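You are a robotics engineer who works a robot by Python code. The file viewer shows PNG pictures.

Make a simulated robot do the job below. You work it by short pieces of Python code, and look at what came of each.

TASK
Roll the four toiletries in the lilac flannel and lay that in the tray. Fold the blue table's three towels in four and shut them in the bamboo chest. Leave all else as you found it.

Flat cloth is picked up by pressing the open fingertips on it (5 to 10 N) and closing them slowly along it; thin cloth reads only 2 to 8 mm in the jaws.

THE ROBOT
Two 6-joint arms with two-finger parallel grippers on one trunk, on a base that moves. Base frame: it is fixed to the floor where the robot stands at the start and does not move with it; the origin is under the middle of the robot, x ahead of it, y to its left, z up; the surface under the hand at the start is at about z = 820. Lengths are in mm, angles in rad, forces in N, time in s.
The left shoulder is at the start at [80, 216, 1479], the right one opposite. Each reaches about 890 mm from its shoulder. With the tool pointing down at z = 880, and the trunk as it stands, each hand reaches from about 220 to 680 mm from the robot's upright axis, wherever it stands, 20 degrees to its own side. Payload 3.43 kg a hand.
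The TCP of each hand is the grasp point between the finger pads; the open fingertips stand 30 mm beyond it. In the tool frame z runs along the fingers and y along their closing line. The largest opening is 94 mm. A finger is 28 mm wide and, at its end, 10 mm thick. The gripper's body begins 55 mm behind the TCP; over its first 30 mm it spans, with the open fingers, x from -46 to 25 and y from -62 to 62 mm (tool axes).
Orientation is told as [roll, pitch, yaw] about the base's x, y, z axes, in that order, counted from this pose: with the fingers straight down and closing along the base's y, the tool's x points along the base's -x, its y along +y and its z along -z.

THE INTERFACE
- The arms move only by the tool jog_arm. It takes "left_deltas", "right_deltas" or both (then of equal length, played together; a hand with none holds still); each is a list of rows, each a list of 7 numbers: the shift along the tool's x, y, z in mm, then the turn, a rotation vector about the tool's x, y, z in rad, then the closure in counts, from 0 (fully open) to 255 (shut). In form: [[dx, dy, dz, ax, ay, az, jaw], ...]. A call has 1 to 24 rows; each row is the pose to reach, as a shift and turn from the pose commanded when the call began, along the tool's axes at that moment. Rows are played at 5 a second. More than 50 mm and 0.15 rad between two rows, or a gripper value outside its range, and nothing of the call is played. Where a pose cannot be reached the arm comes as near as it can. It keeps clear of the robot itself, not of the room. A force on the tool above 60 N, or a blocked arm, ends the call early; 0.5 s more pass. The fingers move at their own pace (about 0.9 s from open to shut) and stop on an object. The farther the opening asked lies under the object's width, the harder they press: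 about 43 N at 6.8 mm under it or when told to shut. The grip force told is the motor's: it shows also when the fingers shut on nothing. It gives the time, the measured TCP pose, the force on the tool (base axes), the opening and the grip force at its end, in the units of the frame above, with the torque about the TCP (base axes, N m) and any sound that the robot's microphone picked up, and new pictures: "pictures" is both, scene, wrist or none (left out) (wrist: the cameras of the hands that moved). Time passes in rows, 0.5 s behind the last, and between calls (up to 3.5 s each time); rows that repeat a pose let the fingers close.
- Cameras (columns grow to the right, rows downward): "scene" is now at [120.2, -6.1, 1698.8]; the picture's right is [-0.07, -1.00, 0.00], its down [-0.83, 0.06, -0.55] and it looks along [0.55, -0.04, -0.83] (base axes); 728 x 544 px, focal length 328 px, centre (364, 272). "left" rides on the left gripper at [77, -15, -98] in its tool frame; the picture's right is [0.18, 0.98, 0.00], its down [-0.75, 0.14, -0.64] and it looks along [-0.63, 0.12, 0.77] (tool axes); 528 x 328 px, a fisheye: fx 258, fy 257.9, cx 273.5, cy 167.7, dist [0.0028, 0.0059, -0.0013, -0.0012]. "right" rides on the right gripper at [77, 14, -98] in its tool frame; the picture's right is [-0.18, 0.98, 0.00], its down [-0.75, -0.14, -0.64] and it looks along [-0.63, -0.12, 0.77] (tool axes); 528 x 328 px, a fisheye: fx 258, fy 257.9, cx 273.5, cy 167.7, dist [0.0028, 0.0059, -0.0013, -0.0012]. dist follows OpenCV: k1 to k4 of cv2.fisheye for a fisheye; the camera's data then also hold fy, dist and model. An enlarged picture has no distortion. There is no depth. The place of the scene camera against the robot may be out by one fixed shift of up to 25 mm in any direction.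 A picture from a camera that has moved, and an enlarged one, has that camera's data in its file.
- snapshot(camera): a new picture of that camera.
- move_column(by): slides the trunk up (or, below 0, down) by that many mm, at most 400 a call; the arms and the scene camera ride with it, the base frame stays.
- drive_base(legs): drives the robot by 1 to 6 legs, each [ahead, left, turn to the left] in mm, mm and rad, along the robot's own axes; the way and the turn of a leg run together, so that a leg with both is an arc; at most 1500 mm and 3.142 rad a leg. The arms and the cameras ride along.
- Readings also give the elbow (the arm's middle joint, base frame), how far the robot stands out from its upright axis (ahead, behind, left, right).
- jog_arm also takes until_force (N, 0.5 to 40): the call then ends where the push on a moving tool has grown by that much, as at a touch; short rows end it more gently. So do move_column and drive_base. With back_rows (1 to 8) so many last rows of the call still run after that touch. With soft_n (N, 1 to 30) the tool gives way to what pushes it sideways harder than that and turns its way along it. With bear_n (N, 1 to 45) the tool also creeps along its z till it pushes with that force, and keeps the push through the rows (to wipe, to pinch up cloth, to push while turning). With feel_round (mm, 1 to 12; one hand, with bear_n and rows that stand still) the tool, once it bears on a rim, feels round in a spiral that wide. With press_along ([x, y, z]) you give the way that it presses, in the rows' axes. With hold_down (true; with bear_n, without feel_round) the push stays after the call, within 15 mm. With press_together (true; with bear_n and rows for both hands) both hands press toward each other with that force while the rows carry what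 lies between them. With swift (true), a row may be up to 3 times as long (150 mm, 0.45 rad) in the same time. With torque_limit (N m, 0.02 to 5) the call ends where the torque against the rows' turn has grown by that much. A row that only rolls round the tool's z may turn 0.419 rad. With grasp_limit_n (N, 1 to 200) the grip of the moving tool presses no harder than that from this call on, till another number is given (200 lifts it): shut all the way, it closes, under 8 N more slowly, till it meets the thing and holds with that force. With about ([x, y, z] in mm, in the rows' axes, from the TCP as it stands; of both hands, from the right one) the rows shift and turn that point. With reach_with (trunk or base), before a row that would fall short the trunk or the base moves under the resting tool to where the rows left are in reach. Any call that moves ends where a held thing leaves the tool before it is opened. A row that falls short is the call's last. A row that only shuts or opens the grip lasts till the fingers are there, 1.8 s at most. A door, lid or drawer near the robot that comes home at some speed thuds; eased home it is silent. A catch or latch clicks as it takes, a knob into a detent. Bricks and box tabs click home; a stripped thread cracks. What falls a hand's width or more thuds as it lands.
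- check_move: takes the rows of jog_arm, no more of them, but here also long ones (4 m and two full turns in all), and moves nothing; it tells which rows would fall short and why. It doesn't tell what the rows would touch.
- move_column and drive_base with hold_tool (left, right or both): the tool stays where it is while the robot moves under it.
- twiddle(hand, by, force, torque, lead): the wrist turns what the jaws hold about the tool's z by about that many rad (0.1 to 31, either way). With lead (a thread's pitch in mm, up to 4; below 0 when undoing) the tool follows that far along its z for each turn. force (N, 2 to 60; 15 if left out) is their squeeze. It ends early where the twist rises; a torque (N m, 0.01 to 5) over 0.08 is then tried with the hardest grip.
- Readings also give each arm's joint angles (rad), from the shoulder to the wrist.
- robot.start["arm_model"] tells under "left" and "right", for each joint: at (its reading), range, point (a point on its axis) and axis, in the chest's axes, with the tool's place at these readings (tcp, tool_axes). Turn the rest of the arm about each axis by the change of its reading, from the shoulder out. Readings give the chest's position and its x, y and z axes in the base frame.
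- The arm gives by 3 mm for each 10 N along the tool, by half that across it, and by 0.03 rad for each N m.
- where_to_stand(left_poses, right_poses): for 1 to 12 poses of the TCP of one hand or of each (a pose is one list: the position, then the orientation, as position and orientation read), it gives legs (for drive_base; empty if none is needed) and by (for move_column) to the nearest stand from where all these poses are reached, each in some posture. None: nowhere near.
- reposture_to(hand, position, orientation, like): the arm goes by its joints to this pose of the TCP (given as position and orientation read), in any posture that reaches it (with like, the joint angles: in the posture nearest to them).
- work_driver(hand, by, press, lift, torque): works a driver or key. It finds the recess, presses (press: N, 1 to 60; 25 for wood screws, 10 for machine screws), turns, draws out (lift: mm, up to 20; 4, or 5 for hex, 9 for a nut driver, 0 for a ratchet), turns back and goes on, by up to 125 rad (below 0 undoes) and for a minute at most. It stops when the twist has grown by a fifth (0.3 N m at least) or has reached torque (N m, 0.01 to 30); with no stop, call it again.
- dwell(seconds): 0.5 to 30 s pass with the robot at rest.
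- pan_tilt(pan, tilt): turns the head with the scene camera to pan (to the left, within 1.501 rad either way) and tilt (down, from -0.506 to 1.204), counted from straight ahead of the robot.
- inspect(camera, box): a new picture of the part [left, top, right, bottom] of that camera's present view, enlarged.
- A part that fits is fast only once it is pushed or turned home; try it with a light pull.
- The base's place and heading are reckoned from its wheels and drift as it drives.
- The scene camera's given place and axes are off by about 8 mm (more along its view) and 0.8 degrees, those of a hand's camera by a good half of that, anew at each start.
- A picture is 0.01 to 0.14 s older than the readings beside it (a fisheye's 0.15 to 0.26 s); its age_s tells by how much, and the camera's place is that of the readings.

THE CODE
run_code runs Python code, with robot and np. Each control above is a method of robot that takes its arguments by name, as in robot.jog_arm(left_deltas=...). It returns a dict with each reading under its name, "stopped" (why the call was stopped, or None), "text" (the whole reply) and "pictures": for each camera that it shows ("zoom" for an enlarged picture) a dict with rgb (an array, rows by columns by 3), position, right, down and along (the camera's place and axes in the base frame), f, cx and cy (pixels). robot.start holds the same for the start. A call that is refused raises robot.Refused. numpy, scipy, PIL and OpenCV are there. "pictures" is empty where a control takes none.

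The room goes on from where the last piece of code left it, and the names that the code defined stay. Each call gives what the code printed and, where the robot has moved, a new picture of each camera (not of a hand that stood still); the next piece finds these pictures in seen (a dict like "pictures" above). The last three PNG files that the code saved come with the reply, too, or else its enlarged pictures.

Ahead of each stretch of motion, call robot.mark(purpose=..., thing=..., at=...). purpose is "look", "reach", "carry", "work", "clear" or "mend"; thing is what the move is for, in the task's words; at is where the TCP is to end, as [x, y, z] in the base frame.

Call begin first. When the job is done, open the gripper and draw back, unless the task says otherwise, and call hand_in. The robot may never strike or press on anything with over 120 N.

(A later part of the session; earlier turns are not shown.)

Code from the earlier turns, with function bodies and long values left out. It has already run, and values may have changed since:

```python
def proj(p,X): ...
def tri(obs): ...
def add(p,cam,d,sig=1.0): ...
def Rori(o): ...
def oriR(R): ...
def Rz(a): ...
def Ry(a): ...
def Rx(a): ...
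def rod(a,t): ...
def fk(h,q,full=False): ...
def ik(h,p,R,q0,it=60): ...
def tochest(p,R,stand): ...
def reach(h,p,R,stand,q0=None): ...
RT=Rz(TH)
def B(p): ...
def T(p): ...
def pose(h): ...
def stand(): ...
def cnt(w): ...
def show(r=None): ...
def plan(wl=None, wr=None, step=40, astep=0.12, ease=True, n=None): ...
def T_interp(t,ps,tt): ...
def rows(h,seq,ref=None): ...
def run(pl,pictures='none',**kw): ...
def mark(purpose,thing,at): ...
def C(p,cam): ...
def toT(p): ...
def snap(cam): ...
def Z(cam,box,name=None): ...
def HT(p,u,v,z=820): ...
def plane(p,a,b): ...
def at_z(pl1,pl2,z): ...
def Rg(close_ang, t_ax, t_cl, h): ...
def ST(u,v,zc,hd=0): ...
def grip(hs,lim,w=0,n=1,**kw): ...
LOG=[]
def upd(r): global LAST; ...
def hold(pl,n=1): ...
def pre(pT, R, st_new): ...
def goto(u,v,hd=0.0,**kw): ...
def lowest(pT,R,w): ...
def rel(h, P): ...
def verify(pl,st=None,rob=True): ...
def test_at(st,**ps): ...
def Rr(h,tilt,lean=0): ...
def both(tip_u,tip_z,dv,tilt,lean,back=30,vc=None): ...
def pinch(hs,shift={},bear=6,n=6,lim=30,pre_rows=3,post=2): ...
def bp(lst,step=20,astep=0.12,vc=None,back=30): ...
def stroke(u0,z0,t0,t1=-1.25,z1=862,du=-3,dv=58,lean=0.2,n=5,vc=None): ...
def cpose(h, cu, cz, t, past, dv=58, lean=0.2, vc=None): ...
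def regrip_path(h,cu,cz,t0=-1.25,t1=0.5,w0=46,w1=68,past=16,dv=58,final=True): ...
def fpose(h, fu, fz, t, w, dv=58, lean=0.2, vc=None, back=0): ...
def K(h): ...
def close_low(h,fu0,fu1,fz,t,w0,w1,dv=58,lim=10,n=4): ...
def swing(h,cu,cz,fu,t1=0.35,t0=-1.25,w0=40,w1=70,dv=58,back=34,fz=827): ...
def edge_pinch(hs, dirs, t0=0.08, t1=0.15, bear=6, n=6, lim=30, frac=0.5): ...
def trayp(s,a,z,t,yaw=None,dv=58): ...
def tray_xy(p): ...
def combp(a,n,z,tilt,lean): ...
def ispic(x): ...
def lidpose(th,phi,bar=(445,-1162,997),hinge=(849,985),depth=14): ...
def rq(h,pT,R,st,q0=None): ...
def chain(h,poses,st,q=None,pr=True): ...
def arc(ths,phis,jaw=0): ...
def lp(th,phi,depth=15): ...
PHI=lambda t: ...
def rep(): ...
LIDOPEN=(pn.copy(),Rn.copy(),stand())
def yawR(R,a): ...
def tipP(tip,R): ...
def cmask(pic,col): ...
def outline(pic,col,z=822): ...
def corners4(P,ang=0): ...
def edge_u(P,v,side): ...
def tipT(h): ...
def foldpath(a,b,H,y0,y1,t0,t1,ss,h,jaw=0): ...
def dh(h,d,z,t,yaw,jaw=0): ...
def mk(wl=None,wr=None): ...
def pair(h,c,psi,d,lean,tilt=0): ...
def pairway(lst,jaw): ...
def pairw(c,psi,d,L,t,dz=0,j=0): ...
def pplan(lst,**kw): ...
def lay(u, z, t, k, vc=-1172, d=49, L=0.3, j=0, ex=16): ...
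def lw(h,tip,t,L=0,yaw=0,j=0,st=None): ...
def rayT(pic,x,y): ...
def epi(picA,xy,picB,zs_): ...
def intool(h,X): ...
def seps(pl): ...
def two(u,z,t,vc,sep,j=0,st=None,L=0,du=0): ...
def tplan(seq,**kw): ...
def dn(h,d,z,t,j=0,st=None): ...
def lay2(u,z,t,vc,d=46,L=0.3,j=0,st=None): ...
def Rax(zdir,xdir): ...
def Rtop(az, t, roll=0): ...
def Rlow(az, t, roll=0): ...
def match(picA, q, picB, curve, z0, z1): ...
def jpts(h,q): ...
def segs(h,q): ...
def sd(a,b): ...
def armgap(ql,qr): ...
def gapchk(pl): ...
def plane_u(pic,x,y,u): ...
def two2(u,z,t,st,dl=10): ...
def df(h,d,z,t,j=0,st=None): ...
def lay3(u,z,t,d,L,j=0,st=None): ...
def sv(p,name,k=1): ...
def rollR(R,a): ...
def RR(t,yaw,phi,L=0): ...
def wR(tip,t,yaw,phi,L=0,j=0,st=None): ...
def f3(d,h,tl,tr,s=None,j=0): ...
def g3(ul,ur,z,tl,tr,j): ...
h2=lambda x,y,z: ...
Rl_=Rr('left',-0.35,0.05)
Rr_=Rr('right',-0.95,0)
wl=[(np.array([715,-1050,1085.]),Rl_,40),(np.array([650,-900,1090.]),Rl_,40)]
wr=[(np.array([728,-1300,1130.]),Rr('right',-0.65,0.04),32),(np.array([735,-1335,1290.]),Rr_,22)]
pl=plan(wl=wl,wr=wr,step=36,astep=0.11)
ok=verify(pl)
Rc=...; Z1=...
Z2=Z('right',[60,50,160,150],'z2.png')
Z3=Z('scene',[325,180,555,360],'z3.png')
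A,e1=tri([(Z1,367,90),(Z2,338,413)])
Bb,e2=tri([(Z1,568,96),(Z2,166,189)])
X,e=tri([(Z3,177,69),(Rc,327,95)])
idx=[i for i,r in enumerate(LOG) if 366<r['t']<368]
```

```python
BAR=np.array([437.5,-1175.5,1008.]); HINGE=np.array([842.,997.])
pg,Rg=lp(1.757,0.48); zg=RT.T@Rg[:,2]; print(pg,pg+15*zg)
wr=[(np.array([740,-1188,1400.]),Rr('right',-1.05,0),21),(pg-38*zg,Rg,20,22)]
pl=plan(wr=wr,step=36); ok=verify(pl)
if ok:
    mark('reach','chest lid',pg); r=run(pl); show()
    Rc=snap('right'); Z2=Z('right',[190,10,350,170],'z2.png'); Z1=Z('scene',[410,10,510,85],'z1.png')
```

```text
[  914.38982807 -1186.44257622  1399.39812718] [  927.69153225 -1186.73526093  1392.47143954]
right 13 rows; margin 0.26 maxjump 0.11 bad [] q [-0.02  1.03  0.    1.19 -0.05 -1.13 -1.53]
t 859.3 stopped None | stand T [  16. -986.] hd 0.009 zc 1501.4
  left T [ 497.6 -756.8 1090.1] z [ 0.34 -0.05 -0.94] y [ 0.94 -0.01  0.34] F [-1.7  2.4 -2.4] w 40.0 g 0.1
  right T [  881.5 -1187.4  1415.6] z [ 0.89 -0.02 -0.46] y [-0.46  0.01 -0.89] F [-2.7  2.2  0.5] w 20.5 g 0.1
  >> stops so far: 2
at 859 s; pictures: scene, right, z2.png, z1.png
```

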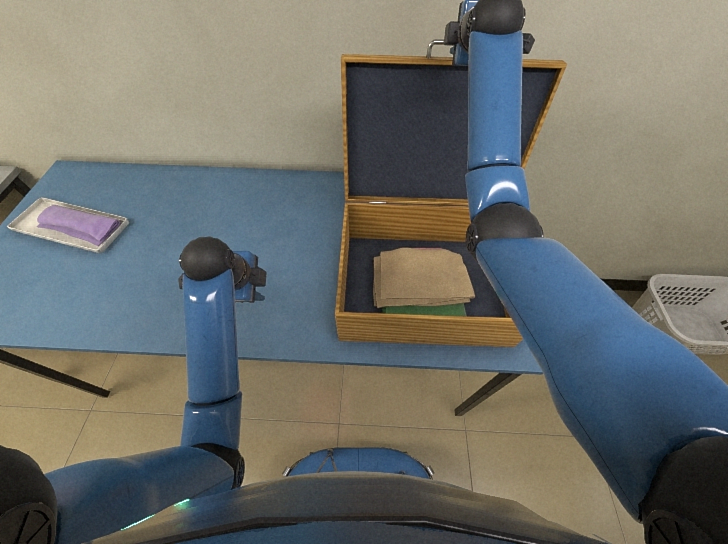

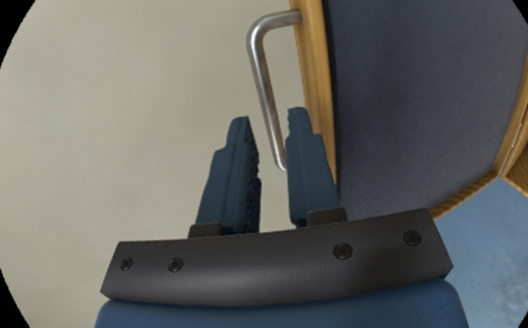

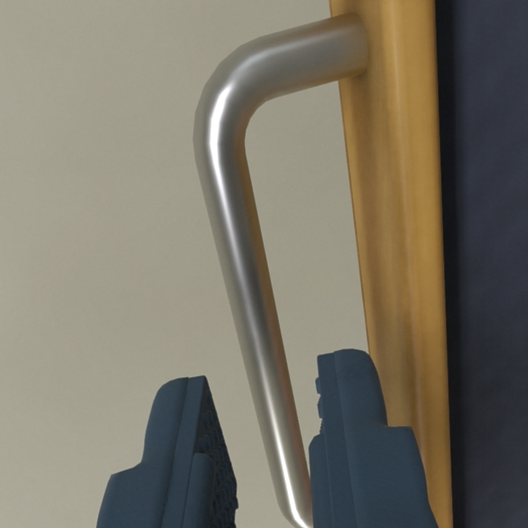

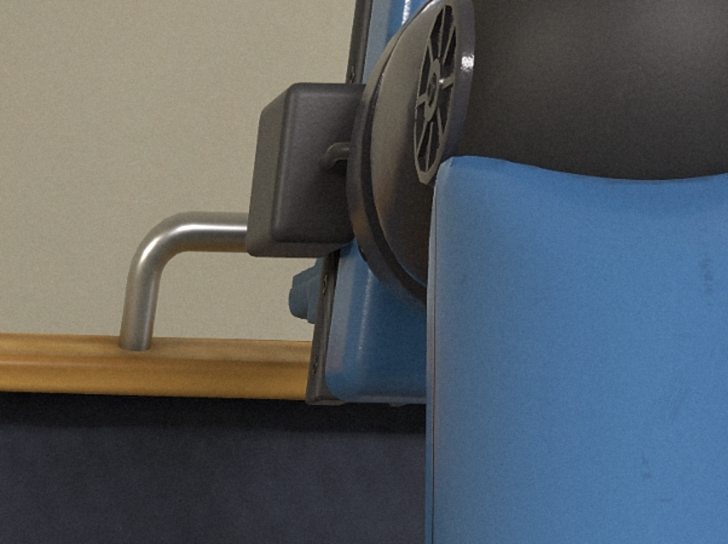

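```python
p,R=pose('right')
for x in (54,30,0,-30,-54): print(x,np.round(proj(Z2,T(p+R@np.array([x,0,52.])))))
X,e=tri([(Z1,148,230),(Rc,281,171)]); print(np.round(X,1),e,intool('right',X))
b,d=rayT(Z2,255,350); o=intool('right',b); dt=R.T@B(d); s_=(52-o[2])/dt[2]; off=o+s_*dt; print('bar mid in tool',off)
if abs(off[1])<4:
    pg2=T(p+R@np.array([0,off[1],37.5]))
    pl=plan(wr=[(pg2,R,20,10)]); r=run(pl,until_force=8); show()
    if not r['stopped']:
        r=grip(['right'],30); show(); Z2=Z('right',[190,10,350,170],'z2.png')
```

```text
54 [[224. 105.]]
30 [[251. 237.]]
0 [[278. 368.]]
-30 [[299. 472.]]
-54 [[314. 541.]]
[  936.8 -1132.7  1390.2] [array([ 1.2, -9.1]), array([ 2.8, -0.6])] [-55.8  -2.5  59.7]
bar mid in tool [ 5.45794158 -4.25540307 52.        ]
at 859 s; pictures: none, as the robot has not moved
```

```python
a=proj(Z2,T(p+R@np.array([14,-10.25,30.])))[0]; b_=proj(Z2,T(p+R@np.array([14,10.25,30.])))[0]; print(a,b_)
dx=(205+318)/2-(a[0]+b_[0])/2; print('px offset',dx)
b,d=rayT(Z2,259-dx,350); o=intool('right',b); dt=R.T@B(d); s_=(52-o[2])/dt[2]; off=o+s_*dt; print('bar mid in tool',off)
dy=float(np.clip(off[1],-4,1))
pl=plan(wr=[(T(p+R@np.array([0,dy,15.])),R,20,10),(T(p+R@np.array([0,dy,37.])),R,20,10)]); r=run(pl,until_force=8); show()
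if not r['stopped']:
    r=grip(['right'],30); show()
Z2=Z('right',[190,10,350,170],'z2.png')
```

```text
[213.52819621 367.10725119] [317.2027224  349.25588018]
px offset -3.8654593033940614
bar mid in tool [ 5.13056259 -2.5387833  52.        ]
t 861.2 stopped None | stand T [  16. -986.] hd 0.009 zc 1501.4
  left T [ 497.7 -756.9 1090. ] z [ 0.34 -0.05 -0.94] y [ 0.94 -0.01  0.34] F [-1.5  2.2 -2.4] w 40.0 g 0.1
  right T [  915.8 -1187.8  1400.8] z [ 0.89 -0.02 -0.46] y [-0.46  0.01 -0.89] F [-1.3 -0.2  0.3] w 20.5 g 0.1
  >> stops so far: 2
t 862.2 stopped None | stand T [  16. -986.] hd 0.009 zc 1501.4
  left T [ 497.5 -756.9 1090.3] z [ 0.34 -0.05 -0.94] y [ 0.94 -0.01  0.34] F [-2.   2.3 -2.6] w 40.0 g 0.0
  right T [  915.7 -1187.8  1398.9] z [ 0.89 -0.02 -0.46] y [-0.46  0.02 -0.89] F [-6.5  1.4 -0.7] w 9.6 g 27.9
  >> stops so far: 2
at 862 s; pictures: scene, right, z2.png
```

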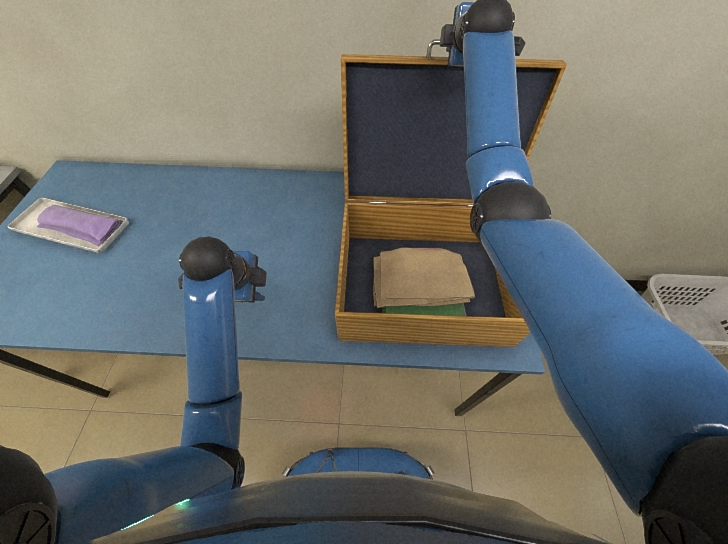

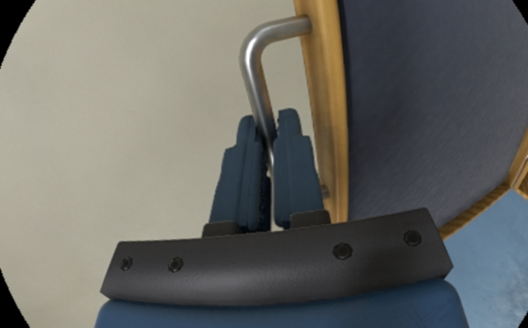

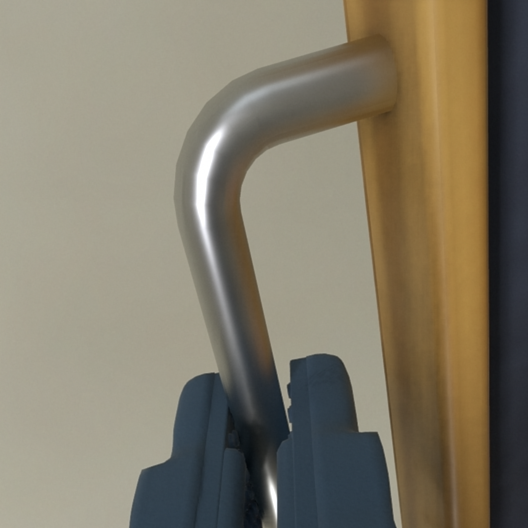

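```python
p,R=pose('right')
for z in (10,15,20,25): print(z,np.round(proj(Z2,T(p+R@np.array([54,0,z*1.])))))
PH2=lambda t: np.interp(t,[0,0.35,1.0,1.5,1.757],[0.45,0.44,0.55,0.58,0.48])
ths=np.concatenate([[1.73,1.68],np.arange(1.6,0.19,-0.08),[0.18]])
offs=T(p)-lp(1.757,0.48)[0]; print('offset',offs,len(ths))
ws=[(lp(t_,PH2(t_))[0]+offs*min(1,t_/1.5),lp(t_,PH2(t_))[1],0) for t_ in ths]
pl=mk(wr=ws); ok=verify(pl)
pe=mk(wr=[(lp(t_,PH2(t_))[0],lp(t_,PH2(t_))[1],0) for t_ in (0.12,0.06,0.0,-0.02)]); verify(pe)
if ok:
    k=10; mark('work','chest lid',lp(0,0.45)[0])
    r=run({'right':pl['right'][:k]}); show()
    F=np.linalg.norm(r['right_contact_force'])
    if not r['stopped'] and F<14:
        r=run({'right':pl['right'][k:]}); show()
```

```text
10 [[205. 164.]]
15 [[208. 155.]]
20 [[210. 147.]]
25 [[213. 139.]]
offset [ 1.35554916 -1.39011574 -0.49812718] 21
right 21 rows; margin 0.04 maxjump 0.17 bad [] q [-0.16 -0.57  0.    2.25 -0.29 -0.58 -1.25]
right 4 rows; margin 0.38 maxjump 1.7 bad [] q [-0.17 -0.57  0.    2.   -0.47 -0.35 -1.05]
t 864.6 stopped None | stand T [  16. -985.] hd 0.009 zc 1501.4
  left T [ 497.2 -755.5 1090. ] z [ 0.34 -0.05 -0.94] y [ 0.94 -0.    0.34] F [-0.3  1.9 -1.7] w 40.0 g 0.1
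  right T [  633.8 -1179.4  1362.1] z [ 0.85 -0.01 -0.52] y [-0.52  0.02 -0.85] F [-1.3  8.1 -2.6] w 9.9 g 27.5
  >> stops so far: 2
t 867.4 stopped None | stand T [  16. -986.] hd 0.009 zc 1501.4
  left T [ 496.9 -756.2 1090.4] z [ 0.34 -0.05 -0.94] y [ 0.94 -0.01  0.35] F [-0.1  1.  -2.6] w 40.0 g 0.0
  right T [  430.3 -1181.6  1088.1] z [ 0.9  -0.   -0.43] y [-0.43 -0.   -0.9 ] F [-8.   6.7 -0.9] w 9.6 g 27.8
  >> stops so far: 2
at 867 s; pictures: scene, right
```

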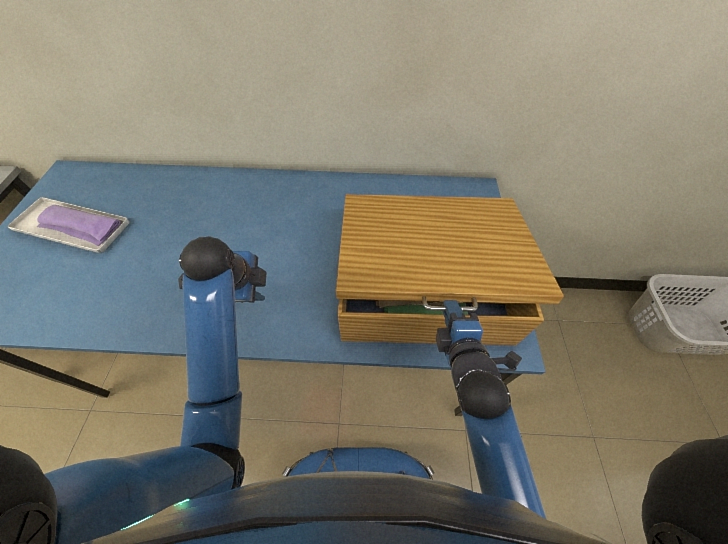

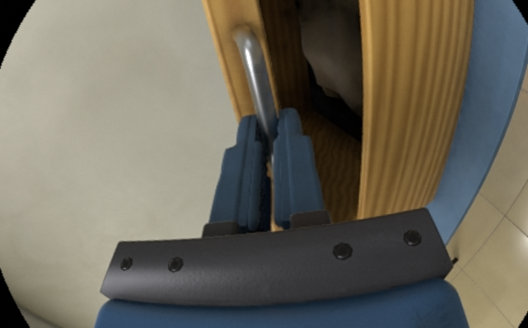

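```python
ths=[0.145,0.11,0.08,0.055,0.035,0.02,0.01,0.002,-0.005,-0.012,-0.018]
o2=np.array([-2.5,2.5,0])
pe=mk(wr=[(lp(t_,PH2(max(t_,0)))[0]+o2*min(1,(i+1)/3),lp(t_,PH2(max(t_,0)))[1],0) for i,t_ in enumerate(ths)])
r=run(pe,until_force=7); show(); print(r['text'][-260:])
Z2=Z('right',[190,0,390,170],'z2.png')
```

```text
t 868.7 stopped stopped in row 2 (right hand): the force on the tool changed by as much as was asked; the commanded pose now lies on the row's line, as far along as the tool got | stand T [  16. -985.] hd 0.009 zc 1501.4
  left T [ 497.1 -757.4 1090.5] z [ 0.34 -0.05 -0.94] y [ 0.94 -0.01  0.34] F [-0.1  1.6 -1.5] w 40.0 g 0.1
  right T [  428.5 -1181.4  1078.7] z [ 0.9  -0.01 -0.43] y [-0.43  0.   -0.9 ] F [-3.3 -0.7 -4.8] w 9.6 g 28.0
  >> stops so far: 2
  >> stopped in row 2 (right hand): the force on the tool changed by as much as was asked; the commanded pose now lies on the row's line, as far along as the tool got
3], [-0.0982, 0.9952, 0.0006], [-0.0002, -0.0006, 1.0]]
head pan, tilt: [0.0, 1.0]
stops so far: 2
stopped in row 2 (right hand): the force on the tool changed by as much as was asked; the commanded pose now lies on the row's line, as far along as the tool got
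at 869 s; pictures: scene, right, z2.png
```

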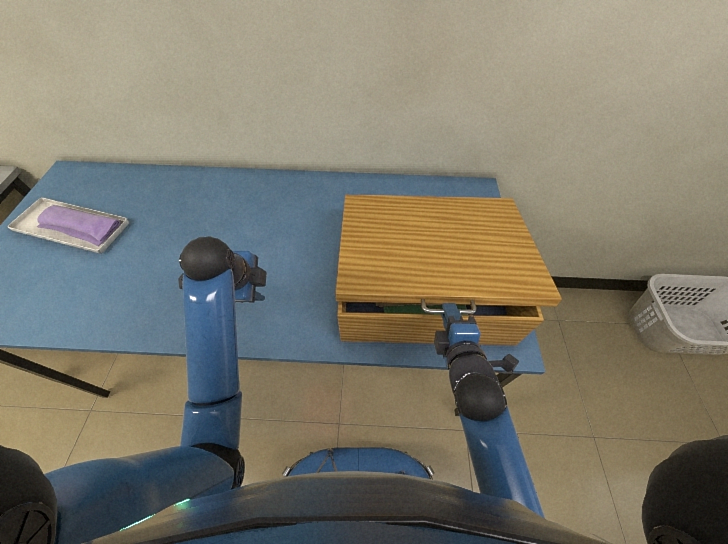

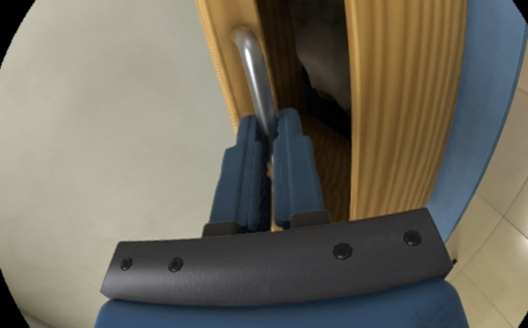

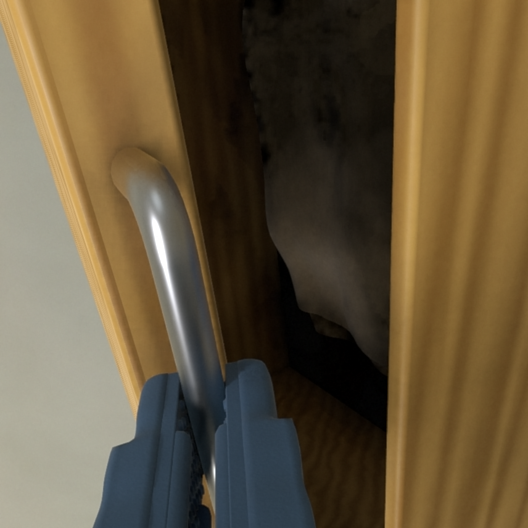

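```python
ths=[0.135,0.11,0.085,0.06,0.04,0.024,0.012,0.004,-0.003,-0.009,-0.014]
o2=np.array([-1.5,1.0,0]); p,R=pose('right'); print(T(p)-lp(0.155,PH2(0.155))[0])
o2[1]=(T(p)-lp(0.155,PH2(0.155))[0])[1]
pe=mk(wr=[(lp(t_,PH2(max(t_,0)))[0]+o2,lp(t_,PH2(max(t_,0)))[1],0) for i,t_ in enumerate(ths)])
r=run(pe,until_force=9); show(); print(r['text'][-260:])
Z2=Z('right',[190,0,390,170],'z2.png')
```

```text
[-2.00074624 -5.63179907  1.92051919]
t 872.5 stopped stopped in row 11 (right hand): the force on the tool changed by as much as was asked; the commanded pose now lies on the row's line, as far along as the tool got | stand T [  16. -985.] hd 0.009 zc 1501.4
  left T [ 497.  -756.8 1090.4] z [ 0.34 -0.05 -0.94] y [ 0.94 -0.01  0.34] F [-0.8  1.3 -0.1] w 40.0 g 0.1
  right T [  421.5 -1181.5  1014.1] z [ 0.9   0.   -0.44] y [-0.44  0.   -0.9 ] F [-4.1  2.3 -4.3] w 9.6 g 27.4
  >> stops so far: 2
  >> stopped in row 11 (right hand): the force on the tool changed by as much as was asked; the commanded pose now lies on the row's line, as far along as the tool got
], [-0.0983, 0.9952, 0.0001], [-0.0003, -0.0001, 1.0]]
head pan, tilt: [0.0, 1.0]
stops so far: 2
stopped in row 11 (right hand): the force on the tool changed by as much as was asked; the commanded pose now lies on the row's line, as far along as the tool got
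at 872 s; pictures: scene, right, z2.png
```

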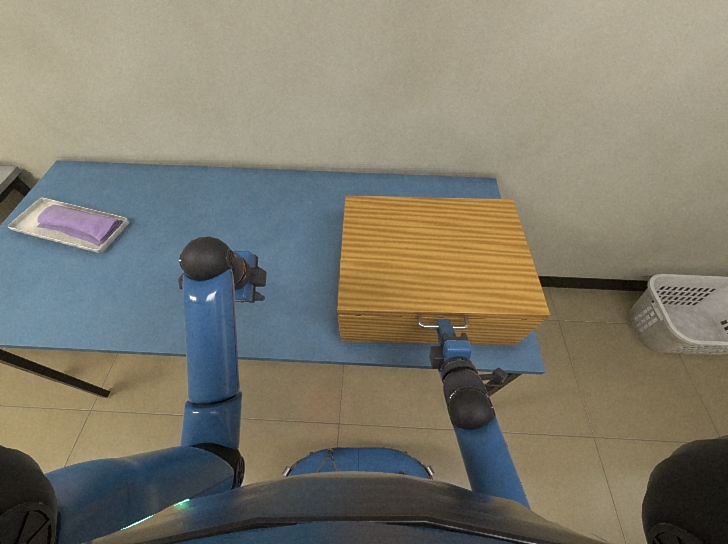

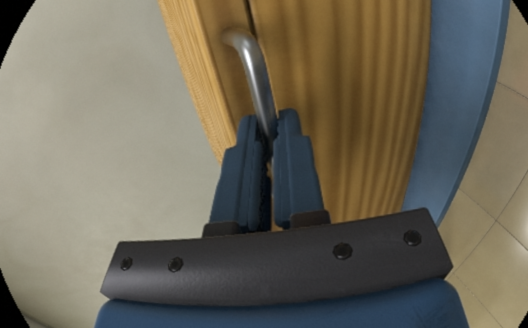

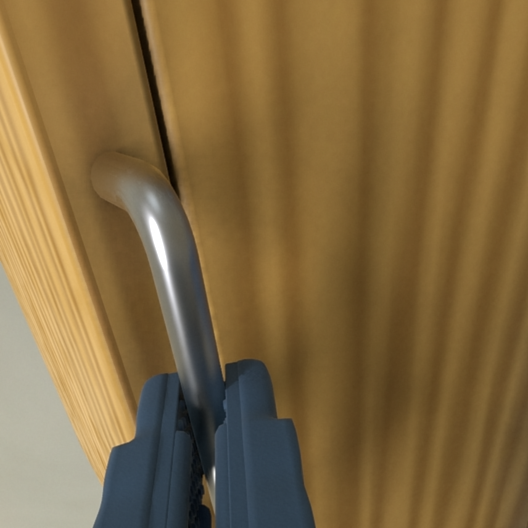

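```python
p,R=pose('right'); zt=RT.T@R[:,2]; pT=T(p)
ws=[(pT,R,26),(pT,R,30),(pT-12*zt,R,32),(pT-32*zt,R,38),(pT-55*zt+[0,0,4],R,46),(pT-72*zt+[0,0,12],R,52),(pT-78*zt+[0,0,18],R,54)]
pl=mk(wr=ws); ok=verify(pl)
if ok:
    mark('clear','chest lid',ws[-1][0]); r=run(pl); show()
    Z1=Z('scene',[320,180,570,368],'z1.png'); Z2=Z('scene',[0,170,150,282],'z2.png'); Z3=Z('right',[180,0,420,200],'z3.png')
```

```text
right 7 rows; margin 0.29 maxjump 0.09 bad [] q [-0.25 -0.81  0.    2.28 -0.59 -0.43 -0.9 ]
t 875.2 stopped None | stand T [  16. -986.] hd 0.009 zc 1501.4
  left T [ 497.4 -756.9 1090.2] z [ 0.34 -0.05 -0.94] y [ 0.94 -0.01  0.34] F [-0.4  1.  -0.9] w 40.0 g 0.1
  right T [  353.4 -1180.8  1064.8] z [ 0.9   0.   -0.43] y [-0.43 -0.   -0.9 ] F [-2.8  1.1 -1.3] w 55.2 g 0.2
  >> stops so far: 2
at 875 s; pictures: scene, right, z1.png, z2.png, z3.png
```

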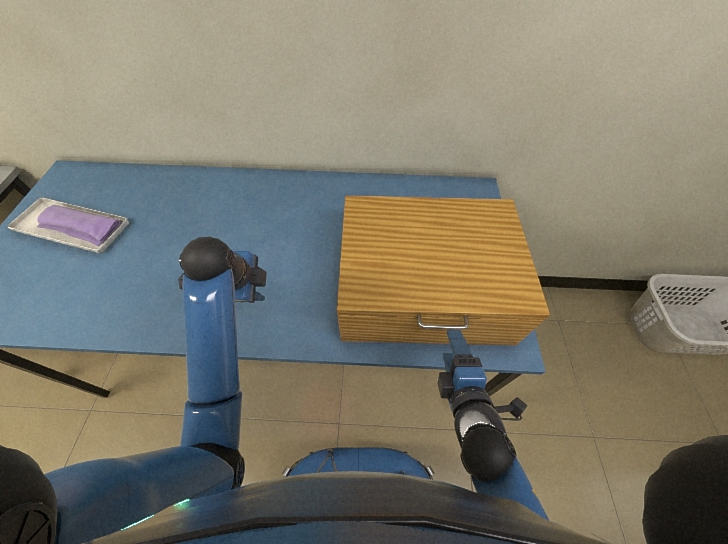

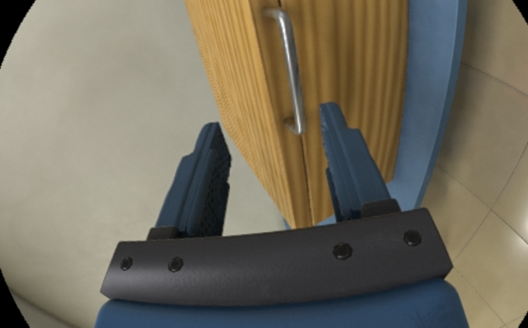

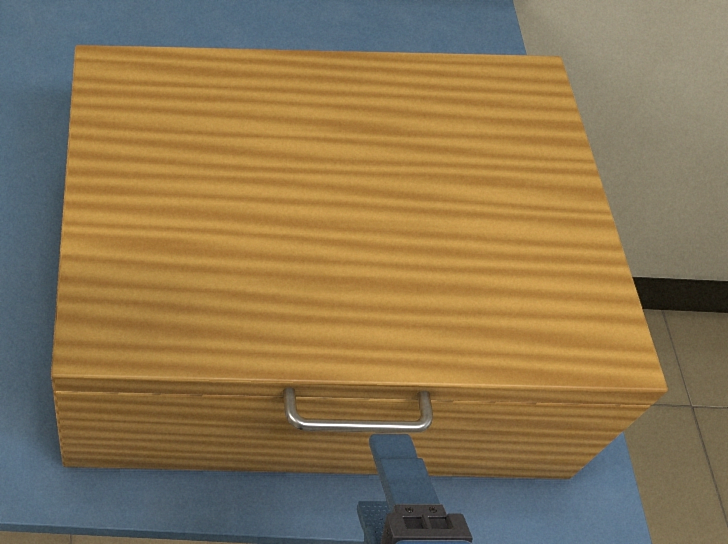

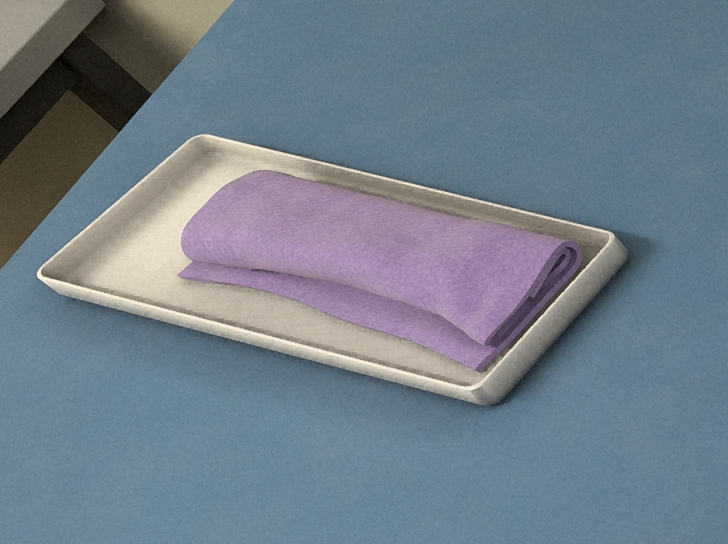

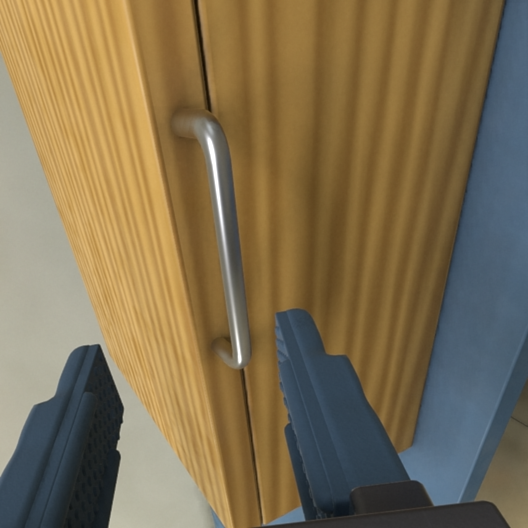

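Request:
hand_in()

```text
Handed in.
```

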